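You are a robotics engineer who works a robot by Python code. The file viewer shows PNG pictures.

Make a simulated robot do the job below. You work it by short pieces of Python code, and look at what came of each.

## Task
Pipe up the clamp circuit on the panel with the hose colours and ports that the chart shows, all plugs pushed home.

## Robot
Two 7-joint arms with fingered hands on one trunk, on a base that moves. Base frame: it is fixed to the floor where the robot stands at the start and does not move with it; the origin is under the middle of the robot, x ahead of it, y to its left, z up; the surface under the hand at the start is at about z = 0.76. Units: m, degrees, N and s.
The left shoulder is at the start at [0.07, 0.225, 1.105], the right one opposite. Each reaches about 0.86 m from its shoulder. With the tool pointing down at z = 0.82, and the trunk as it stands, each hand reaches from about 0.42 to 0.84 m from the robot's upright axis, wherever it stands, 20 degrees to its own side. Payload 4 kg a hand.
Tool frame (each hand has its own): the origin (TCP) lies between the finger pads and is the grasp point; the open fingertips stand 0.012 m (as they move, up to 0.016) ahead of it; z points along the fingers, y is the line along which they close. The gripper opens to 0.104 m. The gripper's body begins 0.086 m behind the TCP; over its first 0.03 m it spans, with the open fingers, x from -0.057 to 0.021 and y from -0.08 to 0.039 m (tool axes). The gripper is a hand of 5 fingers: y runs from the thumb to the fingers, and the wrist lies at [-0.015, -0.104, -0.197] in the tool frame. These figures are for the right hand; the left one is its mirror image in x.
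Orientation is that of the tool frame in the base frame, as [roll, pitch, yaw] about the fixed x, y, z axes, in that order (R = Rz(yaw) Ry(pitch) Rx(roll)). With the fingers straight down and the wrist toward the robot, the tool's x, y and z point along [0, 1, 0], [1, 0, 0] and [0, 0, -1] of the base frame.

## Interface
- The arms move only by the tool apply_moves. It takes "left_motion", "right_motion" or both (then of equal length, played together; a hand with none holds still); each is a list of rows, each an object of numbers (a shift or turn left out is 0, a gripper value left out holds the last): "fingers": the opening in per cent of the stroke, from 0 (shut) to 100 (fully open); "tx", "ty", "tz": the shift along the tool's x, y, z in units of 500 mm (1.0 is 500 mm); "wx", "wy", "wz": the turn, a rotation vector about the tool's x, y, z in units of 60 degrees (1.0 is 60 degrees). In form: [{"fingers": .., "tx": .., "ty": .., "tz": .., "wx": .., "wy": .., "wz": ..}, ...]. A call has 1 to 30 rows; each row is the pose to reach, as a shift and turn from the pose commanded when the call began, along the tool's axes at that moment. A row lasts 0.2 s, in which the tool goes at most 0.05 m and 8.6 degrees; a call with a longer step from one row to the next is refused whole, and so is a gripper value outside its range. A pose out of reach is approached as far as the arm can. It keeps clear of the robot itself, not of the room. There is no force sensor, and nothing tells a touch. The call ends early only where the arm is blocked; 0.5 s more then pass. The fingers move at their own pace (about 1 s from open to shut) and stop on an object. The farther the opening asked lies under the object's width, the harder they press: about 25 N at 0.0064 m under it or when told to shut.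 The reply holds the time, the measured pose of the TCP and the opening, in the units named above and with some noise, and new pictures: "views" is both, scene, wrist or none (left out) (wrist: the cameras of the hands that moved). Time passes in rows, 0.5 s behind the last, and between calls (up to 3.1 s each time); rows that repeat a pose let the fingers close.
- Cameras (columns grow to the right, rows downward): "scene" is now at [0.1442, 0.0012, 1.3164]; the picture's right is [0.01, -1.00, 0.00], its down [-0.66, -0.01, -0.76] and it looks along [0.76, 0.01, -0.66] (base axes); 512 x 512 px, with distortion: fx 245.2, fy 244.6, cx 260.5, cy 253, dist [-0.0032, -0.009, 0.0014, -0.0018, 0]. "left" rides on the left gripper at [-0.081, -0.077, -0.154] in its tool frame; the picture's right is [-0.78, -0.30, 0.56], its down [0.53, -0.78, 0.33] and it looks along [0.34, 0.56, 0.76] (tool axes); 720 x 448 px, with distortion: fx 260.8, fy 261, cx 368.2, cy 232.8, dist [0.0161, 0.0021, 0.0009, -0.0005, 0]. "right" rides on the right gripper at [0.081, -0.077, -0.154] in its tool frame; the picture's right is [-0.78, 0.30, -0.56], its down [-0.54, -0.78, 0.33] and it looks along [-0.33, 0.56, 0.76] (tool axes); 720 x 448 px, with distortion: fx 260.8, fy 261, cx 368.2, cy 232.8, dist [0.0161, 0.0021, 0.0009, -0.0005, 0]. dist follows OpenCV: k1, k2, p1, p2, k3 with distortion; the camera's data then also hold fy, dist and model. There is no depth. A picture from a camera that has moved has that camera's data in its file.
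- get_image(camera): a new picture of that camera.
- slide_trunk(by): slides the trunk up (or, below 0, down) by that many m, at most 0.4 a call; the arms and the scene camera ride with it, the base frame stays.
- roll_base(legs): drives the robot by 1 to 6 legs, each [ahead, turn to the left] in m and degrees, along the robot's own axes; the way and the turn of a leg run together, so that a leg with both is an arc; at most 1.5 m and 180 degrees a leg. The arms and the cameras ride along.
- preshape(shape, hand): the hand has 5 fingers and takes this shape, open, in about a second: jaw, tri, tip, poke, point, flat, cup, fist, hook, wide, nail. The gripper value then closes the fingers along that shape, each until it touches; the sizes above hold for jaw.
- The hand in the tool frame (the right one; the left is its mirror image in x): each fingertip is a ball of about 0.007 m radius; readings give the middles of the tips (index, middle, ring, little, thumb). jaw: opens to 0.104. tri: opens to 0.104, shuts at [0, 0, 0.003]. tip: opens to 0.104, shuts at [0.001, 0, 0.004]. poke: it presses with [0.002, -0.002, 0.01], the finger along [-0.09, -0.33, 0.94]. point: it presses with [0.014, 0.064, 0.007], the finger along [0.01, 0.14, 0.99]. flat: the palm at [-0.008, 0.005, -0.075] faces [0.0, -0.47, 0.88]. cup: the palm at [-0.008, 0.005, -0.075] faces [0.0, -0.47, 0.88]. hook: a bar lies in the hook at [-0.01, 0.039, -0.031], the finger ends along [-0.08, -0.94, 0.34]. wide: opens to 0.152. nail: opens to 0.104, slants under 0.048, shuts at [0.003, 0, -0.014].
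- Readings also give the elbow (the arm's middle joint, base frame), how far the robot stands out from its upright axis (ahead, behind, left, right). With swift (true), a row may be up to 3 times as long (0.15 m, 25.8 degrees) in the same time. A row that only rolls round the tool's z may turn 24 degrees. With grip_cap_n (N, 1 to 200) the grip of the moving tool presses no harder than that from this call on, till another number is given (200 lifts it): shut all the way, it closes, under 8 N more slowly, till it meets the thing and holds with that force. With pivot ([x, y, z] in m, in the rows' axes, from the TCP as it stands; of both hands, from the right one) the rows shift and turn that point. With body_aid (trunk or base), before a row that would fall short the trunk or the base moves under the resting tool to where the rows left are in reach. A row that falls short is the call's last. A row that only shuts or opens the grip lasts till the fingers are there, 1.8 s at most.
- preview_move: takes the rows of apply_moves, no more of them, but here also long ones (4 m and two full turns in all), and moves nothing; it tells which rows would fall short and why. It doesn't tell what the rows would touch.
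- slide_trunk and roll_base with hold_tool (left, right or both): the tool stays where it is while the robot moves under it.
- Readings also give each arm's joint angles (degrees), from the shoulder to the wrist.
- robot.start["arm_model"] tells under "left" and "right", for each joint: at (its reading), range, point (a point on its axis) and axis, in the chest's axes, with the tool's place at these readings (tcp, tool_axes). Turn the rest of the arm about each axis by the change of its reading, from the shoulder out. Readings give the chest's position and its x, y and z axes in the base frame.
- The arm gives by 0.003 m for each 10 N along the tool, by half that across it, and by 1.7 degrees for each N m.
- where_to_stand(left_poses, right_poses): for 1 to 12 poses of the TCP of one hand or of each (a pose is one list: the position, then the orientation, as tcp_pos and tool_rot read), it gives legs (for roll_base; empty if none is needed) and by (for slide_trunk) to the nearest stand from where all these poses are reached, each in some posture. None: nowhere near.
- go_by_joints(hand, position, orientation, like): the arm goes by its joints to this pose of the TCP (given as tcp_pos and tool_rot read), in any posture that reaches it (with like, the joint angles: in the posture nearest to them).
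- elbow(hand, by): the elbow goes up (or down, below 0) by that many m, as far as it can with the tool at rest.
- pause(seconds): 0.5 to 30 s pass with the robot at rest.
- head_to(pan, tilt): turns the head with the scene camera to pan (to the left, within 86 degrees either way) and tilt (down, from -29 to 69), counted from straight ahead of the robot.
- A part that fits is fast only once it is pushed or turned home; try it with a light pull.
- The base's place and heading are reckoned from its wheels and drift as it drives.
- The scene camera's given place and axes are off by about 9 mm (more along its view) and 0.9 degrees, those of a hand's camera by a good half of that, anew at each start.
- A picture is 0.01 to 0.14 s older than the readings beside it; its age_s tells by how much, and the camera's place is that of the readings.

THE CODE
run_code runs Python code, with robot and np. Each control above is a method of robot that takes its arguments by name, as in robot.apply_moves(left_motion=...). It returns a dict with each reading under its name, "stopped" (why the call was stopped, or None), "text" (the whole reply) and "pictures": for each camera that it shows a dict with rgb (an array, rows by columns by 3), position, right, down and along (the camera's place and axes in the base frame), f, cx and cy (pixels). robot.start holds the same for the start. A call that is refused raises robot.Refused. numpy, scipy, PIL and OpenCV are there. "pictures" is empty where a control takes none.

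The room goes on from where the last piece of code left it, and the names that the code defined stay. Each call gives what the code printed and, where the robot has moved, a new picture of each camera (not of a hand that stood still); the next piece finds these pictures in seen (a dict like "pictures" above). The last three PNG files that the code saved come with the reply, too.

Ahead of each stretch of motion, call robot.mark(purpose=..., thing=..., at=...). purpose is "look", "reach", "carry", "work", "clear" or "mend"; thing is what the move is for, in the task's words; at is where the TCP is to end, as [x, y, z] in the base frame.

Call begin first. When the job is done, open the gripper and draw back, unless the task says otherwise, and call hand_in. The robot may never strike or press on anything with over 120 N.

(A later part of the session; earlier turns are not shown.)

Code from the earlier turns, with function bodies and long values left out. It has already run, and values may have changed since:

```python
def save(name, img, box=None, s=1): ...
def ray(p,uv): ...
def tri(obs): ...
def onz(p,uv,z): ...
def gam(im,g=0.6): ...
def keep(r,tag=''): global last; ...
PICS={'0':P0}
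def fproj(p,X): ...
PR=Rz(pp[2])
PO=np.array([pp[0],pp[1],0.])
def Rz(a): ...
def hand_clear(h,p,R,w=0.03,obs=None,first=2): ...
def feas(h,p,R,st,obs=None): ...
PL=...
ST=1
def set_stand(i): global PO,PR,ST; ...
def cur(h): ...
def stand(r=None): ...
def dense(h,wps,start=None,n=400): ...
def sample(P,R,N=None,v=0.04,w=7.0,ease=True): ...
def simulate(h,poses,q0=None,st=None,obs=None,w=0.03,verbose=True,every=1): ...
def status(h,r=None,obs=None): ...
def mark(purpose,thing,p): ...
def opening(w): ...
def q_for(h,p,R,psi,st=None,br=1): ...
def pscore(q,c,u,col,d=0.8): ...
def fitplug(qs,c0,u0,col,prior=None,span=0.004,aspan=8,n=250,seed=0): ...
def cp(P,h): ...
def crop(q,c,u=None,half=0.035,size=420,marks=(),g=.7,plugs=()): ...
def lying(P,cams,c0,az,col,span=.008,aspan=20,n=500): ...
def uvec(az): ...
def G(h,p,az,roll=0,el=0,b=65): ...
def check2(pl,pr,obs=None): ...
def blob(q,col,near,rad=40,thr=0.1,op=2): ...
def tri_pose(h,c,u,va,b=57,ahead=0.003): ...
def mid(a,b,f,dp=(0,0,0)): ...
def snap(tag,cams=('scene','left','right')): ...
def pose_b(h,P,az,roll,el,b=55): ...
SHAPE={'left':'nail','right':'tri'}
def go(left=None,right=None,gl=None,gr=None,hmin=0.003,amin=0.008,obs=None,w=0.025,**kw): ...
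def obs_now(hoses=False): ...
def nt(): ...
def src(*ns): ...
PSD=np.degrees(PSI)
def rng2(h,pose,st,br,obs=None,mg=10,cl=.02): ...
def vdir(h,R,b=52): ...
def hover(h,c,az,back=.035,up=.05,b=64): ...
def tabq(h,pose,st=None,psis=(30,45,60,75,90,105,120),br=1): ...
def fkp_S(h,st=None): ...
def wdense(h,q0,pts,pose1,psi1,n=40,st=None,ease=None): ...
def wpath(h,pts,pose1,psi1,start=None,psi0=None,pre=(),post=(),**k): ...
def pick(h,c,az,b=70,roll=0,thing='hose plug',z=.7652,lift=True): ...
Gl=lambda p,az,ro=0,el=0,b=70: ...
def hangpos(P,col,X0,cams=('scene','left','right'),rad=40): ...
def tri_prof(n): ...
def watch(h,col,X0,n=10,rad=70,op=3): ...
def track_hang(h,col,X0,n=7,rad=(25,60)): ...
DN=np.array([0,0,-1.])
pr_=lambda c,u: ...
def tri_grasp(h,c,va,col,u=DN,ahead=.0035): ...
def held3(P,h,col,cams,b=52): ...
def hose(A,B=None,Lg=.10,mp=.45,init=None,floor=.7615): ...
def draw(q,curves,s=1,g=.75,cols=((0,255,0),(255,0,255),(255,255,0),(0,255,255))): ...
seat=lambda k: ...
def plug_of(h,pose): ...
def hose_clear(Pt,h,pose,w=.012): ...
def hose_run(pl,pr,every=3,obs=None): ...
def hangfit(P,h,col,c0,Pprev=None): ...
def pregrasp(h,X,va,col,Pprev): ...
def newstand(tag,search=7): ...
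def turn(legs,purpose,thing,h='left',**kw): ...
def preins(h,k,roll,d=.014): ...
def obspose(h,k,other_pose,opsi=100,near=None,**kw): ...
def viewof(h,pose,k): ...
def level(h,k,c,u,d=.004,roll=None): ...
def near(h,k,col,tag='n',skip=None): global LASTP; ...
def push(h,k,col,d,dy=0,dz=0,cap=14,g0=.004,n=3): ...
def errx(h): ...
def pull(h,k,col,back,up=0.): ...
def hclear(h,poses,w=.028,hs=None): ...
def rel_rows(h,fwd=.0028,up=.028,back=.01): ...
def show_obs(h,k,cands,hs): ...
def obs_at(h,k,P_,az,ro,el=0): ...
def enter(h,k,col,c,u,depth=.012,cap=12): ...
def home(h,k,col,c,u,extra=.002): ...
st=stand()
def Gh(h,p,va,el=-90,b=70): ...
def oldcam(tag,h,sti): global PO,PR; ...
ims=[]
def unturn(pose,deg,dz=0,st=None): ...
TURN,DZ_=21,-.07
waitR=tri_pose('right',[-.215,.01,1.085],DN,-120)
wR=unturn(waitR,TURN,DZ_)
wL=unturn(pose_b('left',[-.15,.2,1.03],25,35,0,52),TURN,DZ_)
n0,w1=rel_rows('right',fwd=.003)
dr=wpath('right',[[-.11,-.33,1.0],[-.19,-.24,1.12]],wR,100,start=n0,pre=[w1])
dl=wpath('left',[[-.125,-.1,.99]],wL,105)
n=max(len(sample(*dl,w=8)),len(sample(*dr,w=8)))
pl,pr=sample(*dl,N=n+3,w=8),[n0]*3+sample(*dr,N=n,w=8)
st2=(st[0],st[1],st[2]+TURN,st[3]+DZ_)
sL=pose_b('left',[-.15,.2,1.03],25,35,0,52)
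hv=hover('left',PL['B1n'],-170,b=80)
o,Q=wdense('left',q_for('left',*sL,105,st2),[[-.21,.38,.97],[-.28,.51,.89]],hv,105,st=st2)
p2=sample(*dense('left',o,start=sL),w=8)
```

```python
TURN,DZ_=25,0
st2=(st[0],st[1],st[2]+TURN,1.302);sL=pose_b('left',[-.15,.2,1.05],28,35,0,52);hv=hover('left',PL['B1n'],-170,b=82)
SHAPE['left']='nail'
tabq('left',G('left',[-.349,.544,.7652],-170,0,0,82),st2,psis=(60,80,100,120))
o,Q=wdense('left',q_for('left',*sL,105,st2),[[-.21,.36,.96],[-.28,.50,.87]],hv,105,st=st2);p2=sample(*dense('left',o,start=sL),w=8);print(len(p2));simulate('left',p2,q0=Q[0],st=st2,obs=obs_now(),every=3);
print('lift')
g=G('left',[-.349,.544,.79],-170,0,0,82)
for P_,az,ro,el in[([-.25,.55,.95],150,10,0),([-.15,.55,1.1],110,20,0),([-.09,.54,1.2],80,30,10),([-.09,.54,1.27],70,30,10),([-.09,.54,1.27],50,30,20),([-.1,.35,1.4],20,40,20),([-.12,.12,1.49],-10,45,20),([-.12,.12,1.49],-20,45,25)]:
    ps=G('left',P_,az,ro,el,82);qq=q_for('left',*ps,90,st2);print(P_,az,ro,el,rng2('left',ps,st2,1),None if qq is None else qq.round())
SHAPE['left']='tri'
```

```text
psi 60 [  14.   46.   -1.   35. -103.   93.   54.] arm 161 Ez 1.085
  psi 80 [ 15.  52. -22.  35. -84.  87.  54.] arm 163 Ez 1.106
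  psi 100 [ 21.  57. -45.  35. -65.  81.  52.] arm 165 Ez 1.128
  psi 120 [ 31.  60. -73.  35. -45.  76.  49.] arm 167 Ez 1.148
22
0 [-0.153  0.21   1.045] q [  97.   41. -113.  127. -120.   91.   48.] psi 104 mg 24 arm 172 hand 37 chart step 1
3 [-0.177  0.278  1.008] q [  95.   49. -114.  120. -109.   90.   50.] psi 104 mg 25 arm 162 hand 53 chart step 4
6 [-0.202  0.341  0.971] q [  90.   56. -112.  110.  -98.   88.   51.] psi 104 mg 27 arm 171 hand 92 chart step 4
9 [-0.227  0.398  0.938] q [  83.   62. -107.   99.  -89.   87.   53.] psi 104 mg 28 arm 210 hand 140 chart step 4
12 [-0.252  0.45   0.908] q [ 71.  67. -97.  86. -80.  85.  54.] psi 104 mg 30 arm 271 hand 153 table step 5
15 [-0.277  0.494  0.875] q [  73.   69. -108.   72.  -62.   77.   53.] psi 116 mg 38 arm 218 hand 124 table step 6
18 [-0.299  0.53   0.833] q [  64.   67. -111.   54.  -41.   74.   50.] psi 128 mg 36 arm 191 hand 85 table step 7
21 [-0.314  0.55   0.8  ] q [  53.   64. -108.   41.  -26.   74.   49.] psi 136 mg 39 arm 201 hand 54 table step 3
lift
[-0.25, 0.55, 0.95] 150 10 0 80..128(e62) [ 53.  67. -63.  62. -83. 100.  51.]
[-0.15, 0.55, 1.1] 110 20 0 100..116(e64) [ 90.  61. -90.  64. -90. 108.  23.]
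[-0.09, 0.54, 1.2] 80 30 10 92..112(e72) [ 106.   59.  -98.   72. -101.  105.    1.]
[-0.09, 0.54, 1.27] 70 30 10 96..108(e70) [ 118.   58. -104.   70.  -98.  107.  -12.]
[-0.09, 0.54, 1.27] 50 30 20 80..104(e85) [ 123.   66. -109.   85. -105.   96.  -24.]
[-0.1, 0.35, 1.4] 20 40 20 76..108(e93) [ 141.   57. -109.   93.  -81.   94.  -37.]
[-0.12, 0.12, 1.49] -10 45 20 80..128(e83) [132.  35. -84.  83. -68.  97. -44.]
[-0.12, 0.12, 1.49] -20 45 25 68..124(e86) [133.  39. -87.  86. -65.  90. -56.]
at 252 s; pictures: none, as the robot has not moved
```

```python
waitR=tri_pose('right',[-.215,.01,1.09],DN,-120);wR=unturn(waitR,TURN);wL=unturn(pose_b('left',[-.15,.2,1.07],28,35,0,52),TURN)
dr=wpath('right',[[-.10,-.335,.99],[-.18,-.26,1.085]],wR,100,start=n0,pre=[w1]);dl=wpath('left',[[-.125,-.1,.99]],wL,105)
n=max(len(sample(*dl,w=8)),len(sample(*dr,w=8)));pl,pr=sample(*dl,N=n+3,w=8),[n0]*3+sample(*dr,N=n,w=8);check2(pl,pr)
mark('clear','blue plug in free button IN',wR[0])
ok=go(left=pl,right=pr,gl=opening(.03),gr=[opening(.028)]*8+[opening(.04)],hmin=-.001)
if ok:
    turn([[0,TURN]],'reach','third blue hose plug on the bench')
    P=newstand('st3');status('left');status('right')
```

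```text
left n 24 min mg 18 arm 56 hand 32 minq6 56 end q [ 100.   41. -112.  128. -118.   92.   47.]
right n 24 min mg 21 arm 58 hand 16 minq6 23 end q [ 100.   47. -119.  121.  -19.   23.   25.]
sep 112
left at [-0.1012 -0.021   1.07  ] err [ 0.2  0.7 -1. ] [-0.1  0.3 -0.4] q [  99.   41. -111.  128. -118.   92.   46.] psi 104 arm 195 cyl w 0.0278 z 1.301 t 256.7
right at [-0.2429 -0.1675  1.095 ] err [ 0.4  1.1 -0.8] [-0.   0.4 -0.3] q [ 73.  51. -86. 121. -57.  36.  56.] psi 86 arm 194 chart w 0.0400 z 1.301 t 256.7
None [0.0878, 0.0835, -10.9] 0.0278 0.04 258.5
st3 scene 9; st3 left 2; st3 right 1; ba med 0.21 out 2/608 Z0 0.8476 stand [ 0.6969 -0.06  ] -14.81 tips [ 1.7 -0.  -2.2  0.1 -1.9 -0.1  0.7  0.9]
  scene [-1.3 -0.6 -0.1] [-0.71  0.26 -0.88]
  left [-6.2  4.1  1.9] [-0.73  0.1  -0.51]
  right [0.1 0.6 5.4] [-0.28  0.13  0.37]
stand [-0.624 -0.02   3.83   1.302]
left at [-0.1476  0.1995  1.0694] err [0. 0. 0.] [-0. -0.  0.] q [  99.   41. -111.  128. -118.   92.   46.] psi 104 arm 194 chart w 0.0278 z 1.302 t 258.5
right at [-0.215   0.0077  1.0936] err [0. 0. 0.] [-0. -0.  0.] q [ 72.  51. -86. 120. -56.  36.  55.] psi 86 arm 157 chart w 0.0400 z 1.302 t 258.5
at 259 s; pictures: scene, right, left
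```

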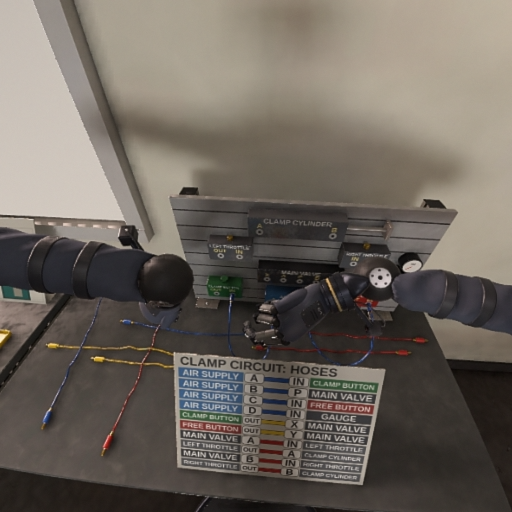

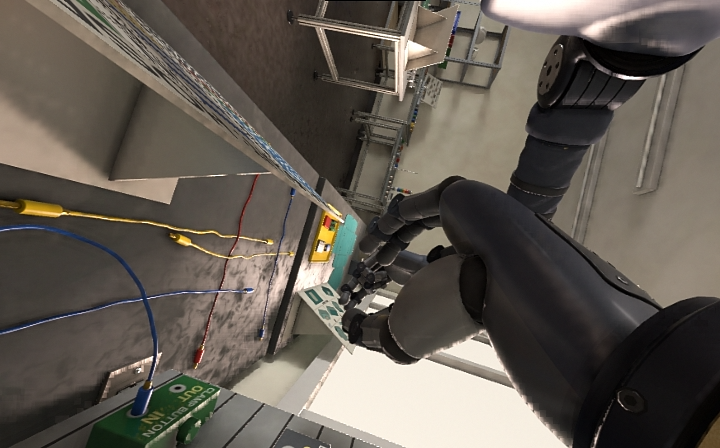

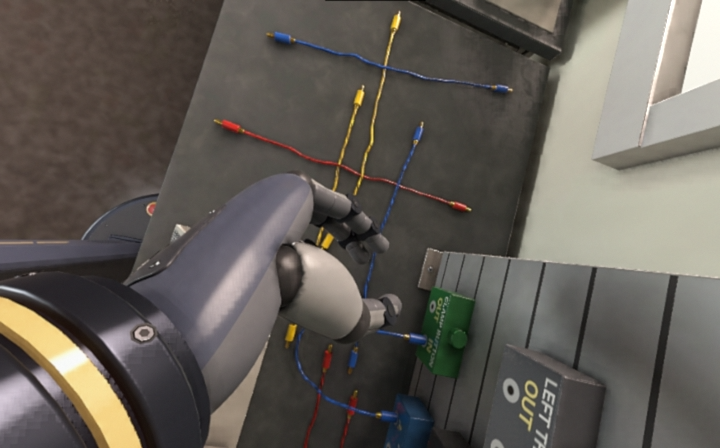

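```python
c,az,im=lying(P,['left','scene'],PL['B1n'],-170,'blue')
hv=hover('left',c,az,b=82)
pl=sample(*wpath('left',[[-.21,.36,.97],[-.28,.50,.87]],hv,105),w=8)
mark('reach','third blue hose plug on the bench',hv[0])
ok=go(left=pl,gl=[opening(w) for w in np.linspace(.03,.09,len(pl))])
if ok:
    keep(robot.preshape(shape='nail',hand='left'));SHAPE['left']='nail'
    P=snap('b1a');c,az,im=lying(P,['left'],c,az,'blue');save('a.png',im)
```

```text
plug [-0.3494  0.5434  0.766 ] az -170.1 [73.0, 61.0]
left at [-0.3145  0.5495  0.8003] err [ 0.7  0.3 -0.7] [ 0.  -0.2  0. ] q [  52.   64. -106.   42.  -28.   74.   50.] psi 135 arm 202 other w 0.0931 z 1.301 t 263.3
plug [-0.3484  0.5438  0.766 ] az -169.3 [81.0]
at 264 s; pictures: scene, left, a.png
```

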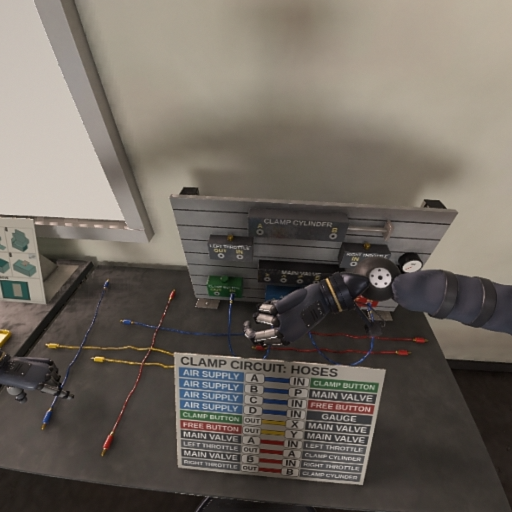

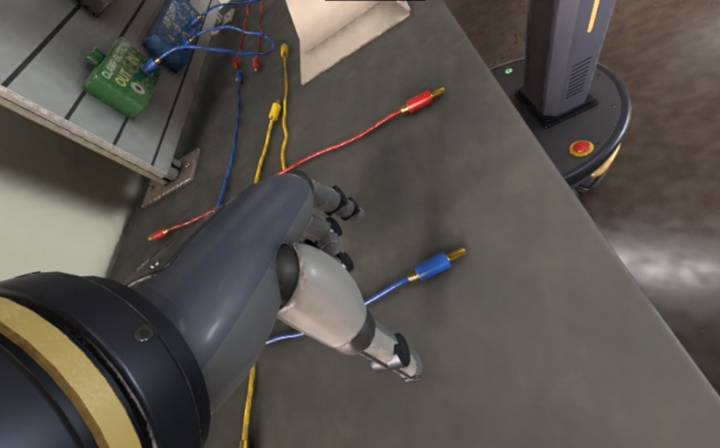

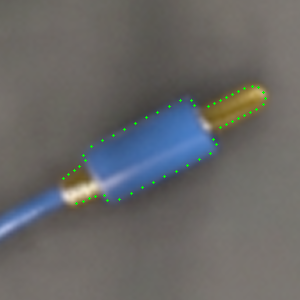

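```python
ok=pick('left',c,az,b=82,thing='third blue hose plug')
up=G('left',[-.075,.555,1.19],75,30,12,82)
dl=wpath('left',[[-.28,.555,.90],[-.17,.565,1.04]],up,103)
pl=sample(*dl,v=.035,w=8)
pl=pl[:-1]+[(up[0]+[0,0,d],up[1]) for d in(0,.014,.027,.04,.053,.066,.08)]
o=simulate('left',pl,obs=obs_now(),every=3);print(len(pl))
```

```text
left at [-0.348   0.5439  0.7503] err [2.5 0.6 1.2] [0.  0.2 0. ] q [  43.   60. -104.   36.  -23.   72.   44.] psi 141 arm 170 table w 0.0093 z 1.301 t 267.8
width 0.0093 [-0.0039, 0.01, -0.0144] [-0.0033, -0.0139, -0.0153]
left at [-0.348   0.5439  0.7743] err [ 0.1  0.1 -0.5] [ 0.   0.3 -0. ] q [  47.   66. -104.   44.  -26.   70.   47.] psi 139 arm 193 table w 0.0079 z 1.301 t 269.2
width 0.0079
0 [-0.344  0.545  0.783] q [  47.   67. -102.   46.  -29.   71.   47.] psi 136 mg 44 arm 202 hand 36 table step 3
3 [-0.311  0.551  0.848] q [  60.   72. -103.   56.  -46.   77.   42.] psi 124 mg 38 arm 195 hand 100 table step 6
6 [-0.268  0.557  0.918] q [  74.   74. -102.   65.  -62.   84.   34.] psi 112 mg 31 arm 185 hand 155 other step 5
9 [-0.213  0.563  0.988] q [ 81.  72. -95.  69. -77.  93.  25.] psi 100 mg 22 arm 215 hand 172 other step 5
12 [-0.151  0.565  1.065] q [ 84.  67. -83.  71. -94. 102.  12.] psi 88 mg 13 arm 277 hand 182 other step 6
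15 [-0.089  0.559  1.148] q [  94.   61.  -85.   71. -106.  105.   -2.] psi 84 mg 10 arm 260 hand 197 other step 4
18 [-0.067  0.555  1.191] q [ 100.   58.  -88.   69. -109.  106.   -7.] psi 84 mg 9 arm 249 hand 195 sill step 2
21 [-0.067  0.555  1.23 ] q [ 106.   56.  -91.   66. -107.  108.  -10.] psi 84 mg 7 arm 249 hand 195 sill step 2
23 [-0.067  0.555  1.257] q [ 110.   55.  -93.   63. -106.  110.  -11.] psi 84 mg 5 arm 248 hand 195 sill step 2
24
at 269 s; pictures: scene, left
```

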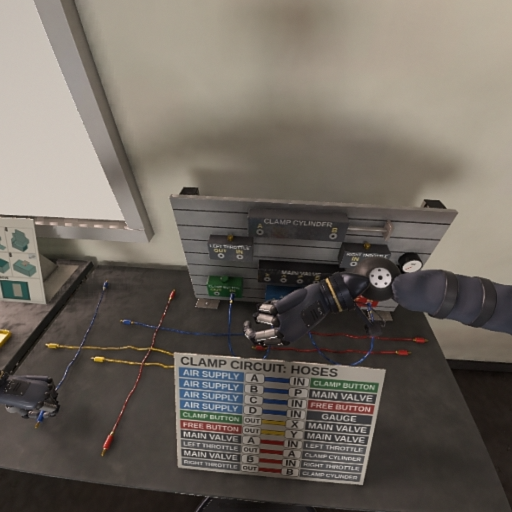

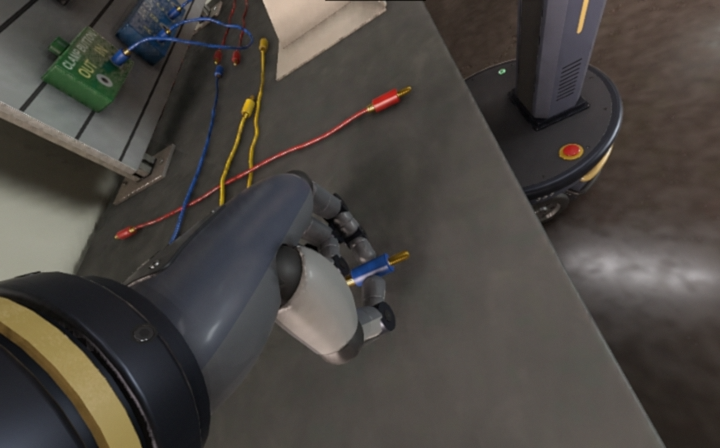

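```python
up=G('left',[-.085,.55,1.19],55,35,15,82);print(q_for('left',up[0]+[0,0,.08],up[1],95).round())
dl=wpath('left',[[-.28,.555,.90],[-.17,.56,1.04]],up,100)
pl=sample(*dl,v=.035,w=8)
pl=pl[:-1]+[(up[0]+[0,0,d],up[1]) for d in(0,.012,.023,.034,.045,.056,.068,.08)]
o=simulate('left',pl,obs=obs_now(),every=30);print(len(pl),min(x[1] for x in o))
mark('carry','third blue hose',pl[-1][0])
ok=go(left=pl,gl=0)
P=snap('b1c')
```

```text
[ 130.   63. -120.   78.  -95.   92.  -24.]
0 [-0.345  0.545  0.782] q [  47.   67. -102.   46.  -29.   70.   46.] psi 136 mg 45 arm 201 hand 35 table step 3
27 [-0.076  0.547  1.258] q [  92.   64.  -64.   78. -116.  109.  -29.] psi 68 mg 6 arm 304 hand 216 sill step 3
28 6.363636513761392
left at [-0.0764  0.5473  1.2581] err [ 0.4  0.3 -1.4] [ 0.  -0.1 -0.2] q [ 111.   66.  -92.   78. -106.  101.  -26.] psi 81 arm 305 sill w 0.0092 z 1.298 t 275.4
at 276 s; pictures: scene, left
```

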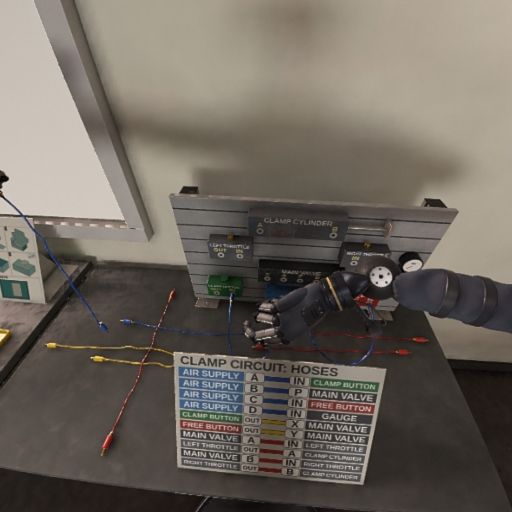

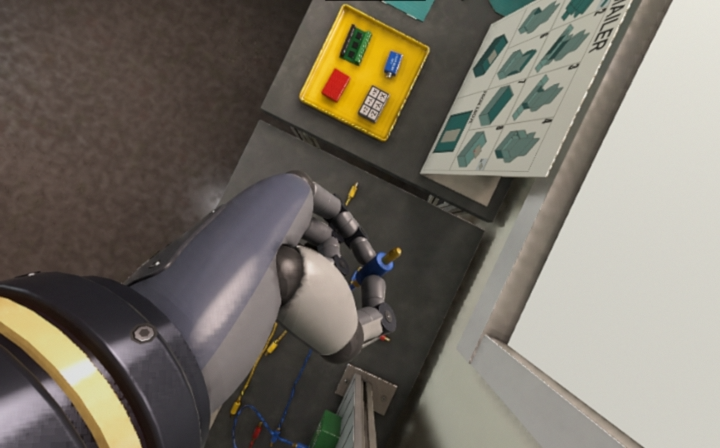

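```python
def shaped(n1=6.5,n2=13):
    t=np.arange(0,n1+n2+1,.01);w=np.minimum(np.minimum(t,n1),np.maximum(n1+n2-t,0));w=np.minimum(w,min(n1,n2));c=np.cumsum(w)/w.sum();n=int(np.ceil(n1+n2));return np.interp(np.arange(1,n+1),t,c)
def carry_rows(h,pose1,n2=13,zlead=.7,Rfun=None):
    a=cur(h);f=shaped(6.5,n2);n=len(f);s=np.clip(np.arange(1,n+1)/(n*zlead),0,1);fz=s*s*(3-2*s)
    return [(np.r_[a[0][:2]*(1-x)+pose1[0][:2]*x,a[0][2]*(1-z)+pose1[0][2]*z],mid(a,pose1,x)[1]) for x,z in zip(f,fz)]
hiL=G('left',[-.145,.10,1.505],-18,40,20,82)
pl=carry_rows('left',hiL,zlead=.9);o=simulate('left',pl,obs=obs_now(),every=4)
mark('carry','third blue hose',hiL[0])
ok=go(left=pl,gl=0)
if ok:
    keep(robot.pause(seconds=8))
    X,amp,P=track_hang('right','blue',[-.175,.11,1.065])
```

```text
0 [-0.077  0.545  1.26 ] q [ 110.   66.  -90.   78. -106.  102.  -26.] psi 80 mg 13 arm 306 hand 216 sill step 2
4 [-0.087  0.48   1.303] q [119.  65. -93.  86. -99. 104. -28.] psi 80 mg 11 arm 328 hand 231 sill step 3
8 [-0.107  0.345  1.376] q [127.  58. -90.  94. -87. 106. -32.] psi 80 mg 9 arm 304 hand 258 panel step 3
12 [-0.128  0.204  1.45 ] q [135.  45. -90.  90. -72. 102. -40.] psi 88 mg 13 arm 250 hand 282 panel step 4
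16 [-0.142  0.107  1.492] q [133.  34. -79.  83. -70. 103. -47.] psi 88 mg 12 arm 225 hand 319 panel step 2
19 [-0.145  0.09   1.494] q [132.  32. -78.  82. -70. 103. -47.] psi 88 mg 12 arm 222 hand 321 panel step 0
left at [-0.1446  0.0898  1.4941] err [-0.4  0.8  1. ] [ 0.1 -0.1 -0. ] q [131.  32. -78.  83. -70. 103. -47.] psi 88 arm 368 chart w 0.0092 z 1.303 t 280.0
7 mean [-0.1784  0.0864  1.07  ] amp [15.3  8.9  7.5] res 7.9
at 290 s; pictures: scene, left
```

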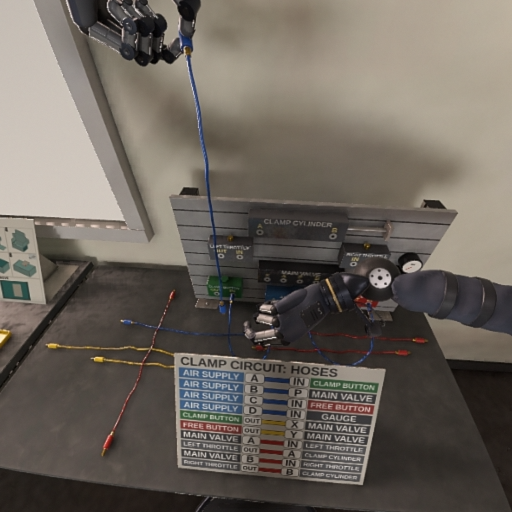

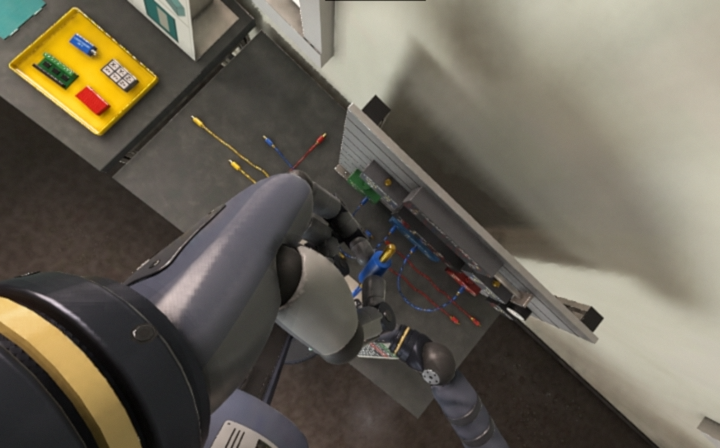

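```python
def locate(h,col,X0,n=7,rad=60):
    X0=np.array(X0,float);bs=[]
    for i in range(n):
        P=snap('t',cams=(h,));q=cp(P,h);b=blob(q,col,fproj(q,X0)[0],rad=rad,op=3);bs.append(b[:2] if b is not None else[np.nan]*2)
    bs=np.array(bs);amp=np.ptp(bs,axis=0)/2;P=snap('loc');q=cp(P,h);qs=cp(P,'scene');b=blob(q,col,fproj(q,X0)[0],rad=rad,op=3)
    print('swing px',amp.round(1),'blob',b.round(1));d=ray(q,b[:2]);d=d[1] if isinstance(d,tuple) else d;d=d/np.linalg.norm(d);t0=(X0-q['position'])@d
    pr_=lambda c,u:((u[0]**2+u[1]**2)/.06**2)
    c,u,s=fitplug([q],q['position']+t0*d,DN,col,prior=pr_,aspan=4,span=.005,n=120);d=c-q['position'];t1=np.linalg.norm(d);d/=t1
    ts=np.arange(-.04,.04,.001)+t0;sc=[max(pscore(qs,q['position']+t*d+[dx,0,0],u,col,.9) for dx in(-.002,0,.002)) for t in ts];j=int(np.argmax(sc))
    print('own dist %.3f scene dist %.3f score %.0f'%(t1,ts[j],sc[j]));X=q['position']+ts[j]*d
    save('a.png',np.hstack([crop(x,X,u,size=360) for x in(q,qs)]));print(X.round(4));return X,amp,P
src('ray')
X,amp,P=locate('right','blue',[-.17,.095,1.065])
```

```text
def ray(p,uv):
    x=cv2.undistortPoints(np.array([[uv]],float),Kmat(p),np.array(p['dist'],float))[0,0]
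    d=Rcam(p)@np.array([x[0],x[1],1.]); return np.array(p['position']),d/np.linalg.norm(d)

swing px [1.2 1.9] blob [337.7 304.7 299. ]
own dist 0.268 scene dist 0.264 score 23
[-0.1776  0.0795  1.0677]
at 293 s; pictures: a.png
```

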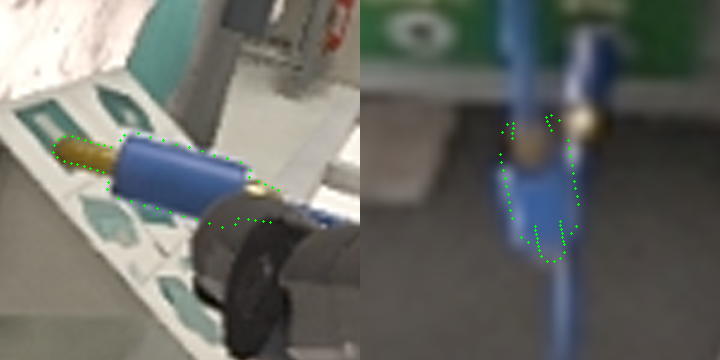

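```python
mark('reach','hanging plug of the third blue hose',tri_pose('right',X,DN,-120)[0])
def pregrasp(h,X,va,col,Pprev,wait=0):
    tp=tri_pose(h,X,DN,va);pre=(tp[0]+.025*vdir(h,tp[1],57),tp[1]);rows=sample(*dense(h,[pre]),v=.025,N=5);w0=last[h+'_grip_width']
    ok=go(**{h:rows,'g'+h[0]:[opening(w) for w in np.linspace(w0,.038,4)[1:]]})
    if wait: keep(robot.pause(seconds=wait))
    X2,amp,P=locate(h,col,X,rad=30)
    c,u,im=hangfit(P,h,col,(X+X2)/2,Pprev);save('a.png',im);return c,u
c,u=pregrasp('right',X,-120,'blue',P)
```

```text
right at [-0.1916  0.0552  1.0726] err [-0.2  1.5  0.1] [-0.  -0.2 -0.2] q [ 72.  41. -88. 112. -59.  33.  57.] psi 85 arm 143 chart w 0.0402 z 1.303 t 295.0
Traceback (most recent call last):
  File "code166", line 9, in <module>
    c,u=pregrasp('right',X,-120,'blue',P)
        ~~~~~~~~^^^^^^^^^^^^^^^^^^^^^^^^^
  File "code166", line 7, in pregrasp
    X2,amp,P=locate(h,col,X,rad=30)
             ~~~~~~^^^^^^^^^^^^^^^^
  File "code165", line 7, in locate
    print('swing px',amp.round(1),'blob',b.round(1));d=ray(q,b[:2]);d=d[1] if isinstance(d,tuple) else d;d=d/np.linalg.norm(d);t0=(X0-q['position'])@d
                                         ^^^^^^^
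AttributeError: 'NoneType' object has no attribute 'round'
at 295 s; pictures: scene, right, left
```

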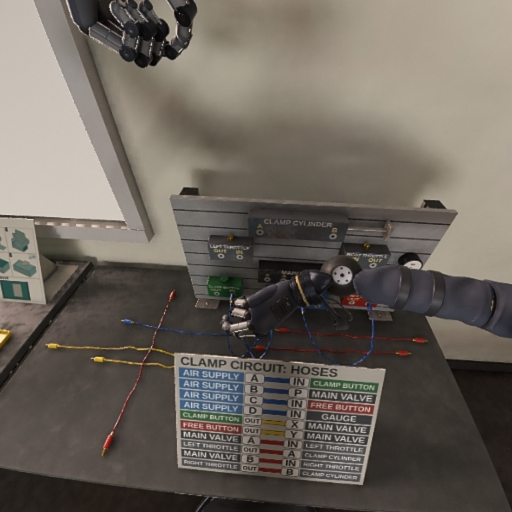

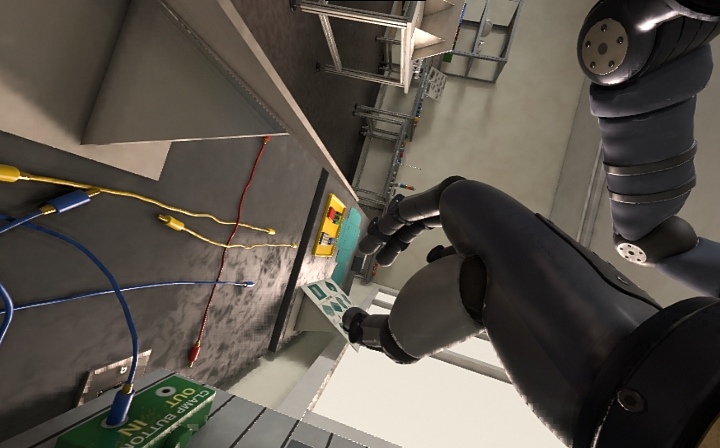

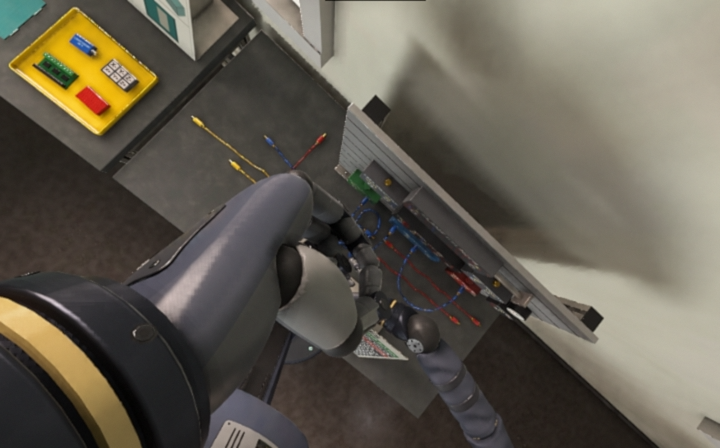

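```python
print(last['left_grip_width'])
P=snap('fall')
X=np.array([-.14,.05,.77])
save('a.png',np.hstack([crop(cp(P,'left'),X,half=.2,size=700),crop(cp(P,'scene'),X,half=.2,size=700)]))
save('b.png',gam(P['right']['rgb'],.7),box=(0,100,300,448),s=3)
```

```text
0.0001
at 295 s; pictures: a.png, b.png
```

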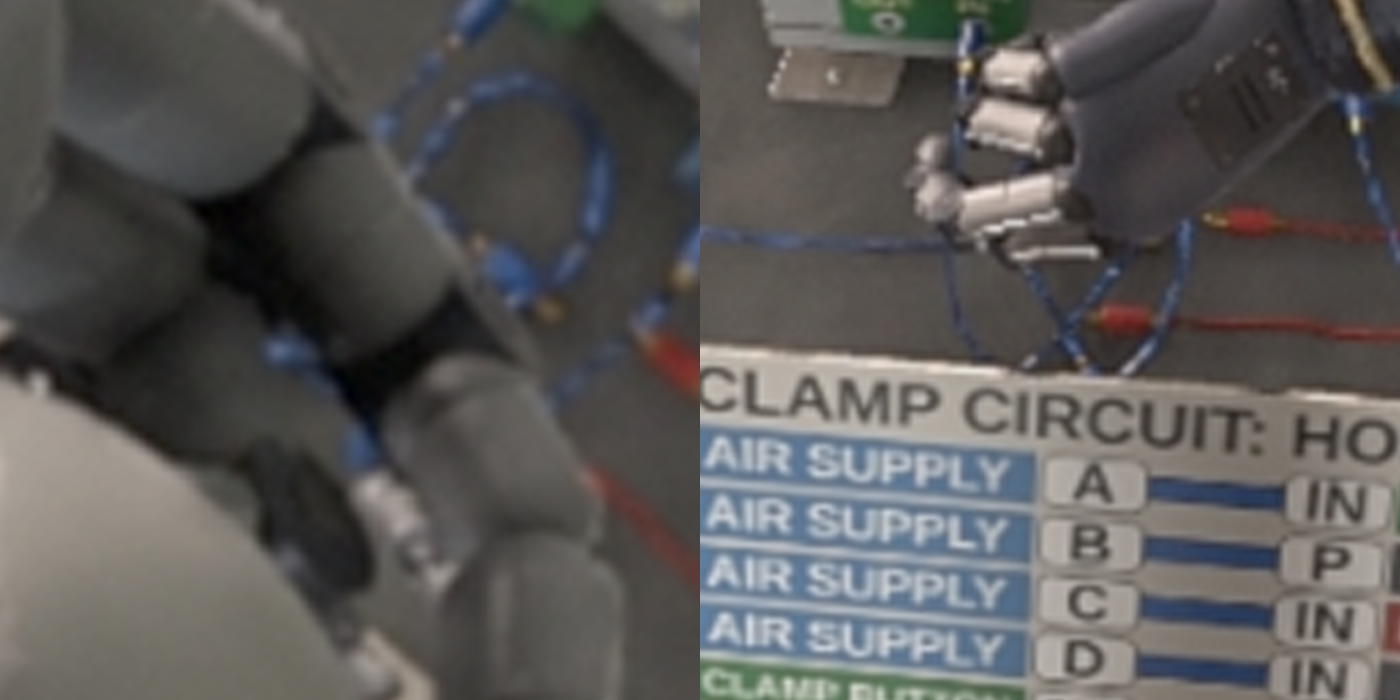

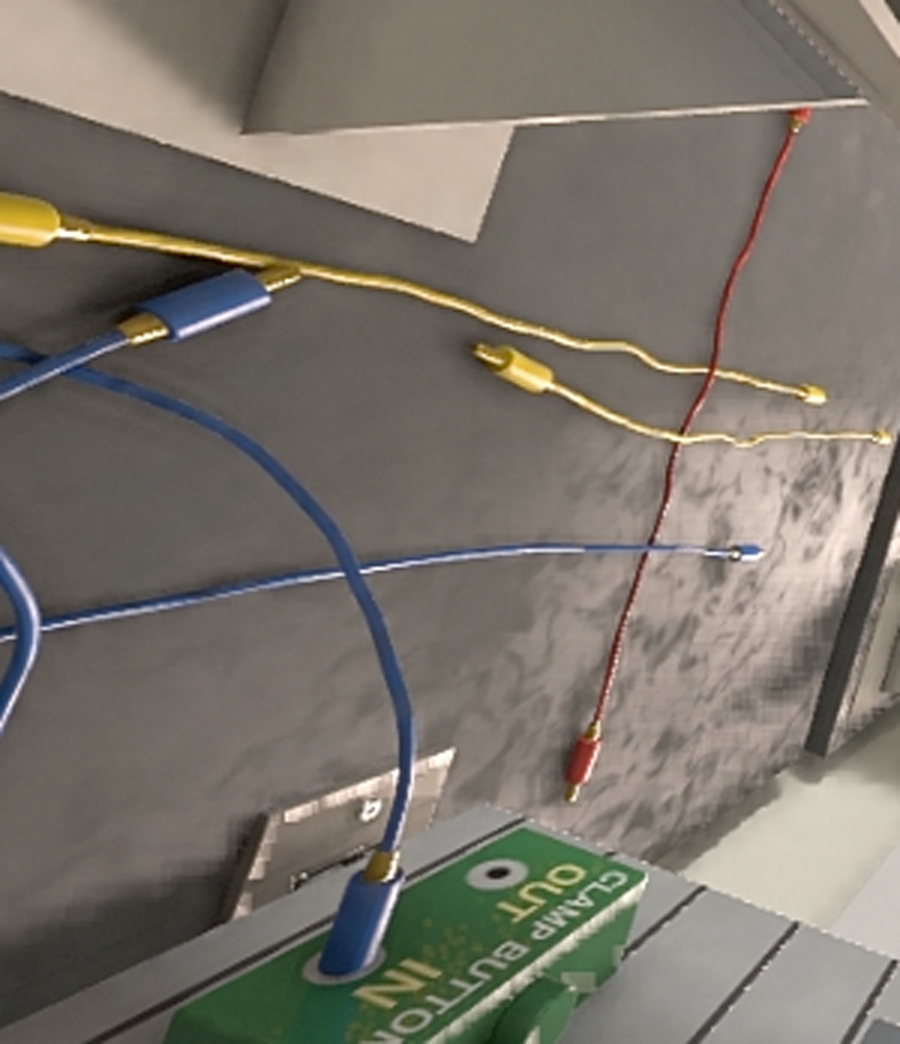

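```python
q=cp(P,'right');X=onz(q,(68,201),.767);print(X)
c,u,s=fitplug([q],X,uvec(115),'blue',prior=lambda c,u:((c[2]-.767)/.001)**2+((u[2]+.05)/.06)**2,aspan=15,span=.005,n=400);azF=np.degrees(np.arctan2(u[1],u[0]));cF=c;print(c.round(4),u.round(3),azF,s)
save('a.png',crop(q,c,u))
def search_pick(c,azp,sts,hands=('left','right'),bs=(60,70,80,90),rolls=(0,8),dz=(-12,0,12),hmin=.012,amin=.015,top=14,hs=None):
    out=[];ob=nt();oba=obs_now();S0=dict(SHAPE);SHAPE.update(left='nail',right='nail')
    for h in hands:
      for rev in(0,180):
        for da in dz:
          for b in bs:
            for ro in rolls:
                ps=G(h,[c[0],c[1],.7652],azp+rev+da,ro,0,b);hc=hand_clear(h,*ps,.025,ob)
                if hc[0]<hmin: continue
                hh=hclear(h,[ps],.025,hs)[0]
                for st2 in sts:
                    f=feas(h,*ps,st2,oba)
                    if f is None: continue
                    q,m_,cl,E=f
                    for br in(0,1):
                        ok=(m_[:,br]>8)&(cl>amin)&(np.abs(q[:,br,5])>10)&(PSD>0)&(q[:,br,3]>20)&(q[:,br,3]<138)
                        if ok.sum()>=3:
                            i=np.nonzero(ok)[0];j=i[len(i)//2];out.append((min(hc[0],.04)*1e3+min(cl[j],.05)*1e3+min(len(i),10)*2-abs(da)*.7-ro*1.5+min(hh,10),'%s az %.0f%s b %d roll %d st %s br %d psi %.0f..%.0f hand %.0f %s hose %d arm %.0f q %s'%(h,azp+rev+da,' rev' if rev else '',b,ro,np.round(st2,2),br,PSD[i[0]],PSD[i[-1]],hc[0]*1e3,hc[1],hh,cl[j]*1e3,q[j,br].round())))
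    SHAPE.update(S0);out.sort(key=lambda a:-a[0]);print(len(out))
    for o in out[:top]: print('%.0f'%o[0],o[1])
st=stand()
search_pick(cF,azF,[st,(st[0],st[1],-21,1.305),(st[0],st[1],25,1.305),(st[0],st[1],4,1.39)])
```

```text
[-0.1793  0.0955  0.767 ]
[-0.1804  0.0976  0.7671] [-0.649  0.761 -0.009] 130.47679247487116 [np.float64(52.0)]
32
67 right az 322 rev b 90 roll 0 st [-0.62 -0.02 25.    1.3 ] br 1 psi 76..128 hand 15 chartbase hose 5 arm 36 q [  60.   -4. -117.   35.  -78.   88.   15.]
66 left az 142 b 90 roll 0 st [ -0.62  -0.02 -21.     1.3 ] br 0 psi 36..136 hand 13 chartbase hose -9 arm 67 q [  28.   51.  -63.   79.  100.  -60. -101.]
66 left az 142 b 90 roll 0 st [ -0.62  -0.02 -21.     1.3 ] br 1 psi 36..136 hand 13 chartbase hose -9 arm 67 q [ 28.  51. -63.  79. -80.  60.  79.]
60 right az 142 b 70 roll 0 st [-0.62 -0.02 25.    1.3 ] br 0 psi 92..128 hand 13 chartbase hose -6 arm 41 q [  61.   34. -121.   86.   -9.  -14.  114.]
58 left az 142 b 90 roll 0 st [-0.62 -0.02  3.8   1.3 ] br 1 psi 40..132 hand 13 chartbase hose -9 arm 42 q [ 54.  19. -94.  54. -70.  65.  70.]
56 left az 142 b 90 roll 0 st [-0.62 -0.02  3.8   1.3 ] br 0 psi 40..128 hand 13 chartbase hose -9 arm 41 q [  52.   19.  -89.   54.  107.  -67. -109.]
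56 left az 142 b 80 roll 0 st [ -0.62  -0.02 -21.     1.3 ] br 0 psi 40..136 hand 14 chartbase hose -20 arm 63 q [ 34.  47. -69.  72. 102. -68. -96.]
56 left az 142 b 80 roll 0 st [ -0.62  -0.02 -21.     1.3 ] br 1 psi 40..136 hand 14 chartbase hose -20 arm 63 q [ 34.  47. -69.  72. -78.  68.  84.]
55 right az 142 b 70 roll 8 st [-0.62 -0.02 25.    1.3 ] br 0 psi 84..128 hand 17 chartbase hose -11 arm 50 q [  61.   33. -117.   84.   39.  -16.   69.]
54 left az 142 b 80 roll 8 st [ -0.62  -0.02 -21.     1.3 ] br 0 psi 48..136 hand 12 chartbase hose -8 arm 62 q [ 39.  49. -77.  78.  96. -62. -86.]
54 left az 142 b 80 roll 8 st [ -0.62  -0.02 -21.     1.3 ] br 1 psi 48..136 hand 12 chartbase hose -8 arm 62 q [ 39.  49. -77.  78. -84.  62.  94.]
54 right az 142 b 60 roll 0 st [-0.62 -0.02 25.    1.3 ] br 0 psi 124..132 hand 14 chartbase hose -8 arm 59 q [  67.   29. -135.   80.  -82.  -14. -158.]
54 right az 142 b 60 roll 0 st [-0.62 -0.02 25.    1.3 ] br 1 psi 124..132 hand 14 chartbase hose -8 arm 59 q [  67.   29. -135.   80.   98.   14.   22.]
51 right az 142 b 70 roll 0 st [-0.62 -0.02 25.    1.3 ] br 1 psi 92..128 hand 13 chartbase hose -6 arm 46 q [  68.   29. -134.   86.  150.   17.  -35.]
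at 295 s; pictures: a.png
```

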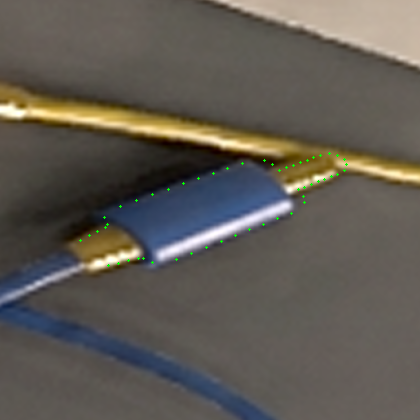

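```python
hv=G('left',np.array([cF[0],cF[1],.7652+.075])-.02*uvec(136)+[.0,.012,0],136,0,0,90)
dl=wpath('left',[[-.15,.2,1.25],[-.16,.17,1.0]],hv,95)
wR=tri_pose('right',[-.2,-.12,1.08],DN,-110)
dr=dense('right',[wR])
pl=sample(*dl,w=8);pr=sample(*dr,v=.03);pr=pr+[pr[-1]]*(len(pl)-len(pr));print(len(pl))
simulate('left',pl,obs=obs_now(),every=3);check2(pl,pr);print(hclear('left',pl))
g=G('left',[cF[0],cF[1],.7652],136,0,0,90);print(hand_clear('left',*g,.025,nt()),hclear('left',[g],.025));tabq('left',g,psis=(60,80,100,120))
for P_,az,ro,el in[([-.17,.14,.9],125,15,0),([-.16,.18,1.0],90,45,0),([-.16,.2,1.1],50,70,0),([-.15,.2,1.2],20,85,0),([-.15,.2,1.27],0,85,0),([-.12,.1,1.48],-10,85,0),([-.12,.1,1.48],10,85,0)]:
    ps=G('left',P_,az,ro,el,90);qq=q_for('left',*ps,90);print(P_,az,ro,el,rng2('left',ps,st,1),None if qq is None else qq.round(),'%.0f'%(hand_clear('left',*ps,.013,obs_now())[0]*1e3))
```

```text
24
0 [-0.145  0.098  1.484] q [131.  34. -78.  86. -70. 102. -45.] psi 88 mg 13 arm 225 hand 312 panel step 2
3 [-0.146  0.156  1.398] q [127.  46. -85. 100. -70.  98. -29.] psi 88 mg 17 arm 244 hand 251 panel step 6
6 [-0.149  0.194  1.301] q [119.  54. -89. 108. -69.  94. -10.] psi 88 mg 21 arm 272 hand 210 panel step 6
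9 [-0.151  0.199  1.207] q [105.  56. -88. 109. -69.  90.   6.] psi 88 mg 25 arm 289 hand 174 panel step 5
12 [-0.155  0.19   1.116] q [ 91.  54. -87. 106. -68.  87.  22.] psi 88 mg 28 arm 215 hand 105 chart step 5
15 [-0.159  0.176  1.029] q [ 79.  49. -87.  98. -68.  83.  37.] psi 88 mg 32 arm 159 hand 42 chart step 5
18 [-0.162  0.153  0.943] q [ 70.  41. -88.  87. -69.  79.  52.] psi 88 mg 36 arm 126 hand 32 chart step 5
21 [-0.164  0.111  0.856] q [ 63.  27. -92.  70. -69.  74.  68.] psi 88 mg 41 arm 77 hand 48 lt step 6
23 [-0.164  0.094  0.825] q [ 62.  22. -93.  63. -70.  72.  74.] psi 88 mg 43 arm 67 hand 41 lt step 2
left n 24 min mg 13 arm 67 hand 31 minq6 72 end q [ 62.  22. -93.  63. -70.  72.  74.]
right n 24 min mg 48 arm 141 hand 48 minq6 36 end q [ 58.  64. -68. 110. -42.  67.  30.]
sep 216
[596, 575, 546, 516, 487, 459, 432, 405, 377, 350, 324, 298, 272, 246, 221, 195, 168, 141, 114, 85, 57, 30, 12, 4]
(np.float64(0.010324671423222301), 'chartbase', np.int64(2)) [-10]
  psi 60 [ 43.  15. -65.  51. -96.  81.  67.] arm 24 Ez 1.071
  psi 80 [ 51.  17. -86.  51. -78.  72.  66.] arm 35 Ez 1.102
  psi 100 [  60.   16. -106.   51.  -58.   64.   63.] arm 44 Ez 1.135
  psi 120 [  67.   12. -126.   51.  -37.   58.   56.] arm 52 Ez 1.167
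[-0.17, 0.14, 0.9] 125 15 0 48..128(e85) [ 69.  31. -95.  85. -84.  75.  82.] 58
[-0.16, 0.18, 1.0] 90 45 0 60..124(e116) [  78.   44.  -94.  116. -111.   80.   71.] 15
[-0.16, 0.2, 1.1] 50 70 0 32..108(e131) [  79.   70.  -87.  131. -108.   56.   20.] 67
[-0.15, 0.2, 1.2] 20 85 0 28..104(e116) [ 96.  74. -93. 116. -57.  52. -43.] 158
[-0.15, 0.2, 1.27] 0 85 0 44..108(e100) [109.  66. -98. 100. -39.  73. -63.] 173
[-0.12, 0.1, 1.48] -10 85 0 56..128(e68) [124.  36. -93.  68. -26.  92. -56.] 209
[-0.12, 0.1, 1.48] 10 85 0 40..124(e84) [128.  44. -93.  84. -35.  76. -35.] 258
at 295 s; pictures: none, as the robot has not moved
```

```python
hv=(hv[0]+[0,.004,.012],hv[1]);pl=sample(*wpath('left',[[-.145,.2,1.25],[-.15,.175,1.0]],hv,100),w=8);pr=sample(*dr,v=.03)
mark('mend','fallen blue hose',hv[0])
ok=go(left=pl,right=pr,gl=opening(.032),gr=opening(.04))
P=snap('fall2');c,az,im=lying(P,['left','right'],cF,azF,'blue');save('a.png',im)
save('b.png',np.hstack([crop(cp(P,'right'),np.array([-.12,.05,.78]),half=.15,size=640),crop(cp(P,'scene'),np.array([-.12,.05,.78]),half=.15,size=640)]))
```

```text
left at [-0.1642  0.0979  0.8375] err [-0.4 -0.6 -1. ] [-0.   0.1 -0.1] q [  73.   21. -113.   65.  -51.   64.   69.] psi 107 arm 65 lt w 0.0321 z 1.304 t 300.9
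right at [-0.201  -0.1228  1.085 ] err [-1.  -0.  -0.3] [-0.1 -0.2 -0.2] q [ 64.  65. -76. 110. -40.  64.  28.] psi 87 arm 148 cyl w 0.0407 z 1.304 t 300.9
plug [-0.1815  0.0997  0.766 ] az 128.0 [41.0, 53.0]
at 301 s; pictures: scene, right, left, a.png, b.png
```

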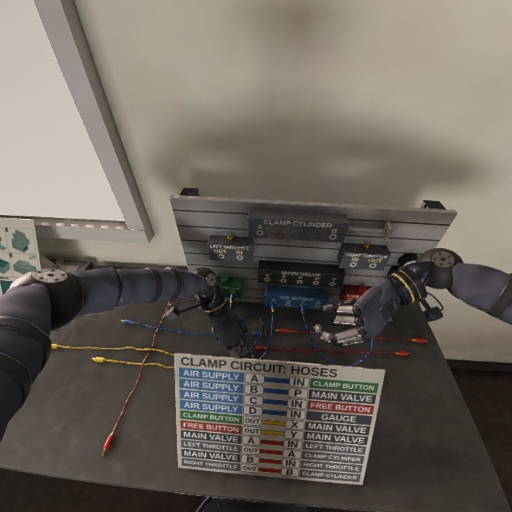

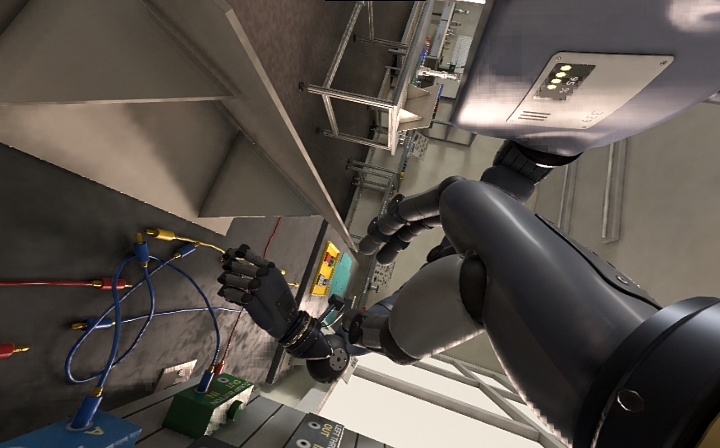

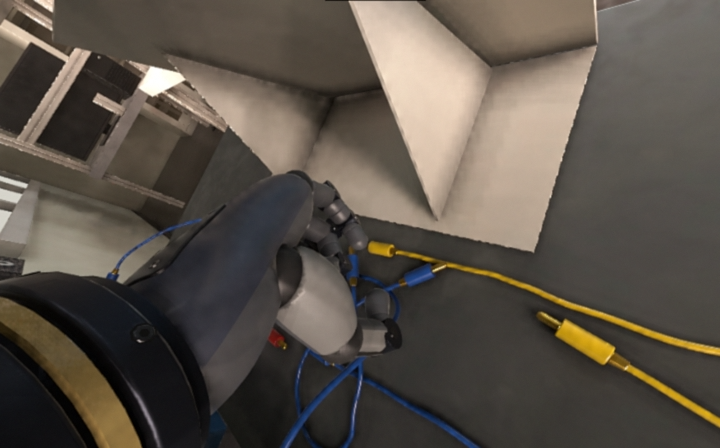

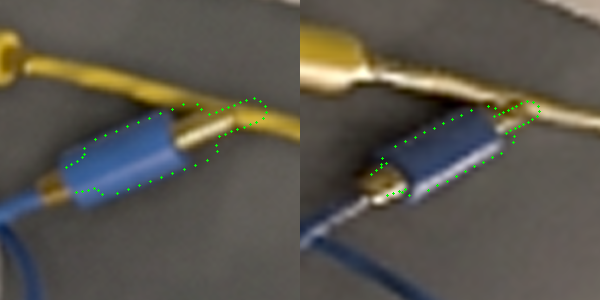

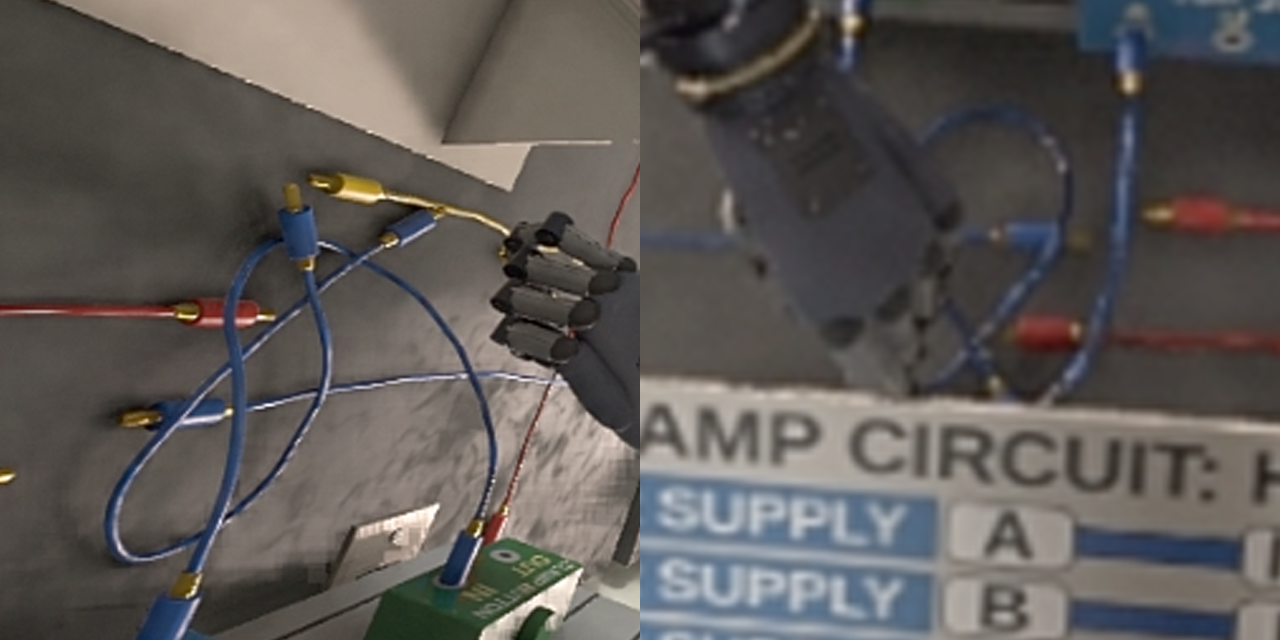

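```python
ql,qr=cp(P,'left'),cp(P,'right');qr0=cp(PICS['fall'],'right')
bl,br=blob(ql,'blue',(420,274),rad=15,op=3),blob(qr,'blue',(186,250),rad=10,op=1);print(bl,br)
print(onz(ql,bl[:2],.767),tri([(ql,bl[:2]),(qr0,(68,201))]))
c0=onz(ql,bl[:2],.767)
c,u,s=fitplug([ql],c0,uvec(130)+[0,0,-.08],'blue',prior=lambda c,u:((c[2]-.7668)/.0007)**2+((u[2]+.08)/.06)**2,aspan=10,span=.003,n=400);print(c.round(4),u.round(3),np.degrees(np.arctan2(u[1],u[0])),s)
save('a.png',np.hstack([crop(q,c,u,size=360) for q in(ql,qr,qr0)]))
print('gusset tip',onz(ql,(437,218),.766),'plate corner',onz(ql,(535,250),.766),'gusset root',onz(ql,(492,66),.766))
print(tri([(ql,(437,218)),(qr0,(82,144))]),onz(qr0,(82,144),.766))
```

```text
[418.5447 275.7079 380.    ] [187.0877 249.8246  57.    ]
[-0.1765  0.0946  0.767 ] (array([-0.1779,  0.095 ,  0.7674]), [0.0015, 0.0015])
[-0.177   0.0941  0.7667] [-0.648  0.76  -0.054] 130.46393888748173 [np.float64(65.0)]
gusset tip [-0.2351  0.0922  0.766 ] plate corner [-0.224   0.1767  0.766 ] gusset root [-0.4096  0.0926  0.766 ]
(array([-0.2359,  0.0916,  0.7648]), [0.0004, 0.0004]) [-0.2362  0.091   0.766 ]
at 301 s; pictures: a.png
```

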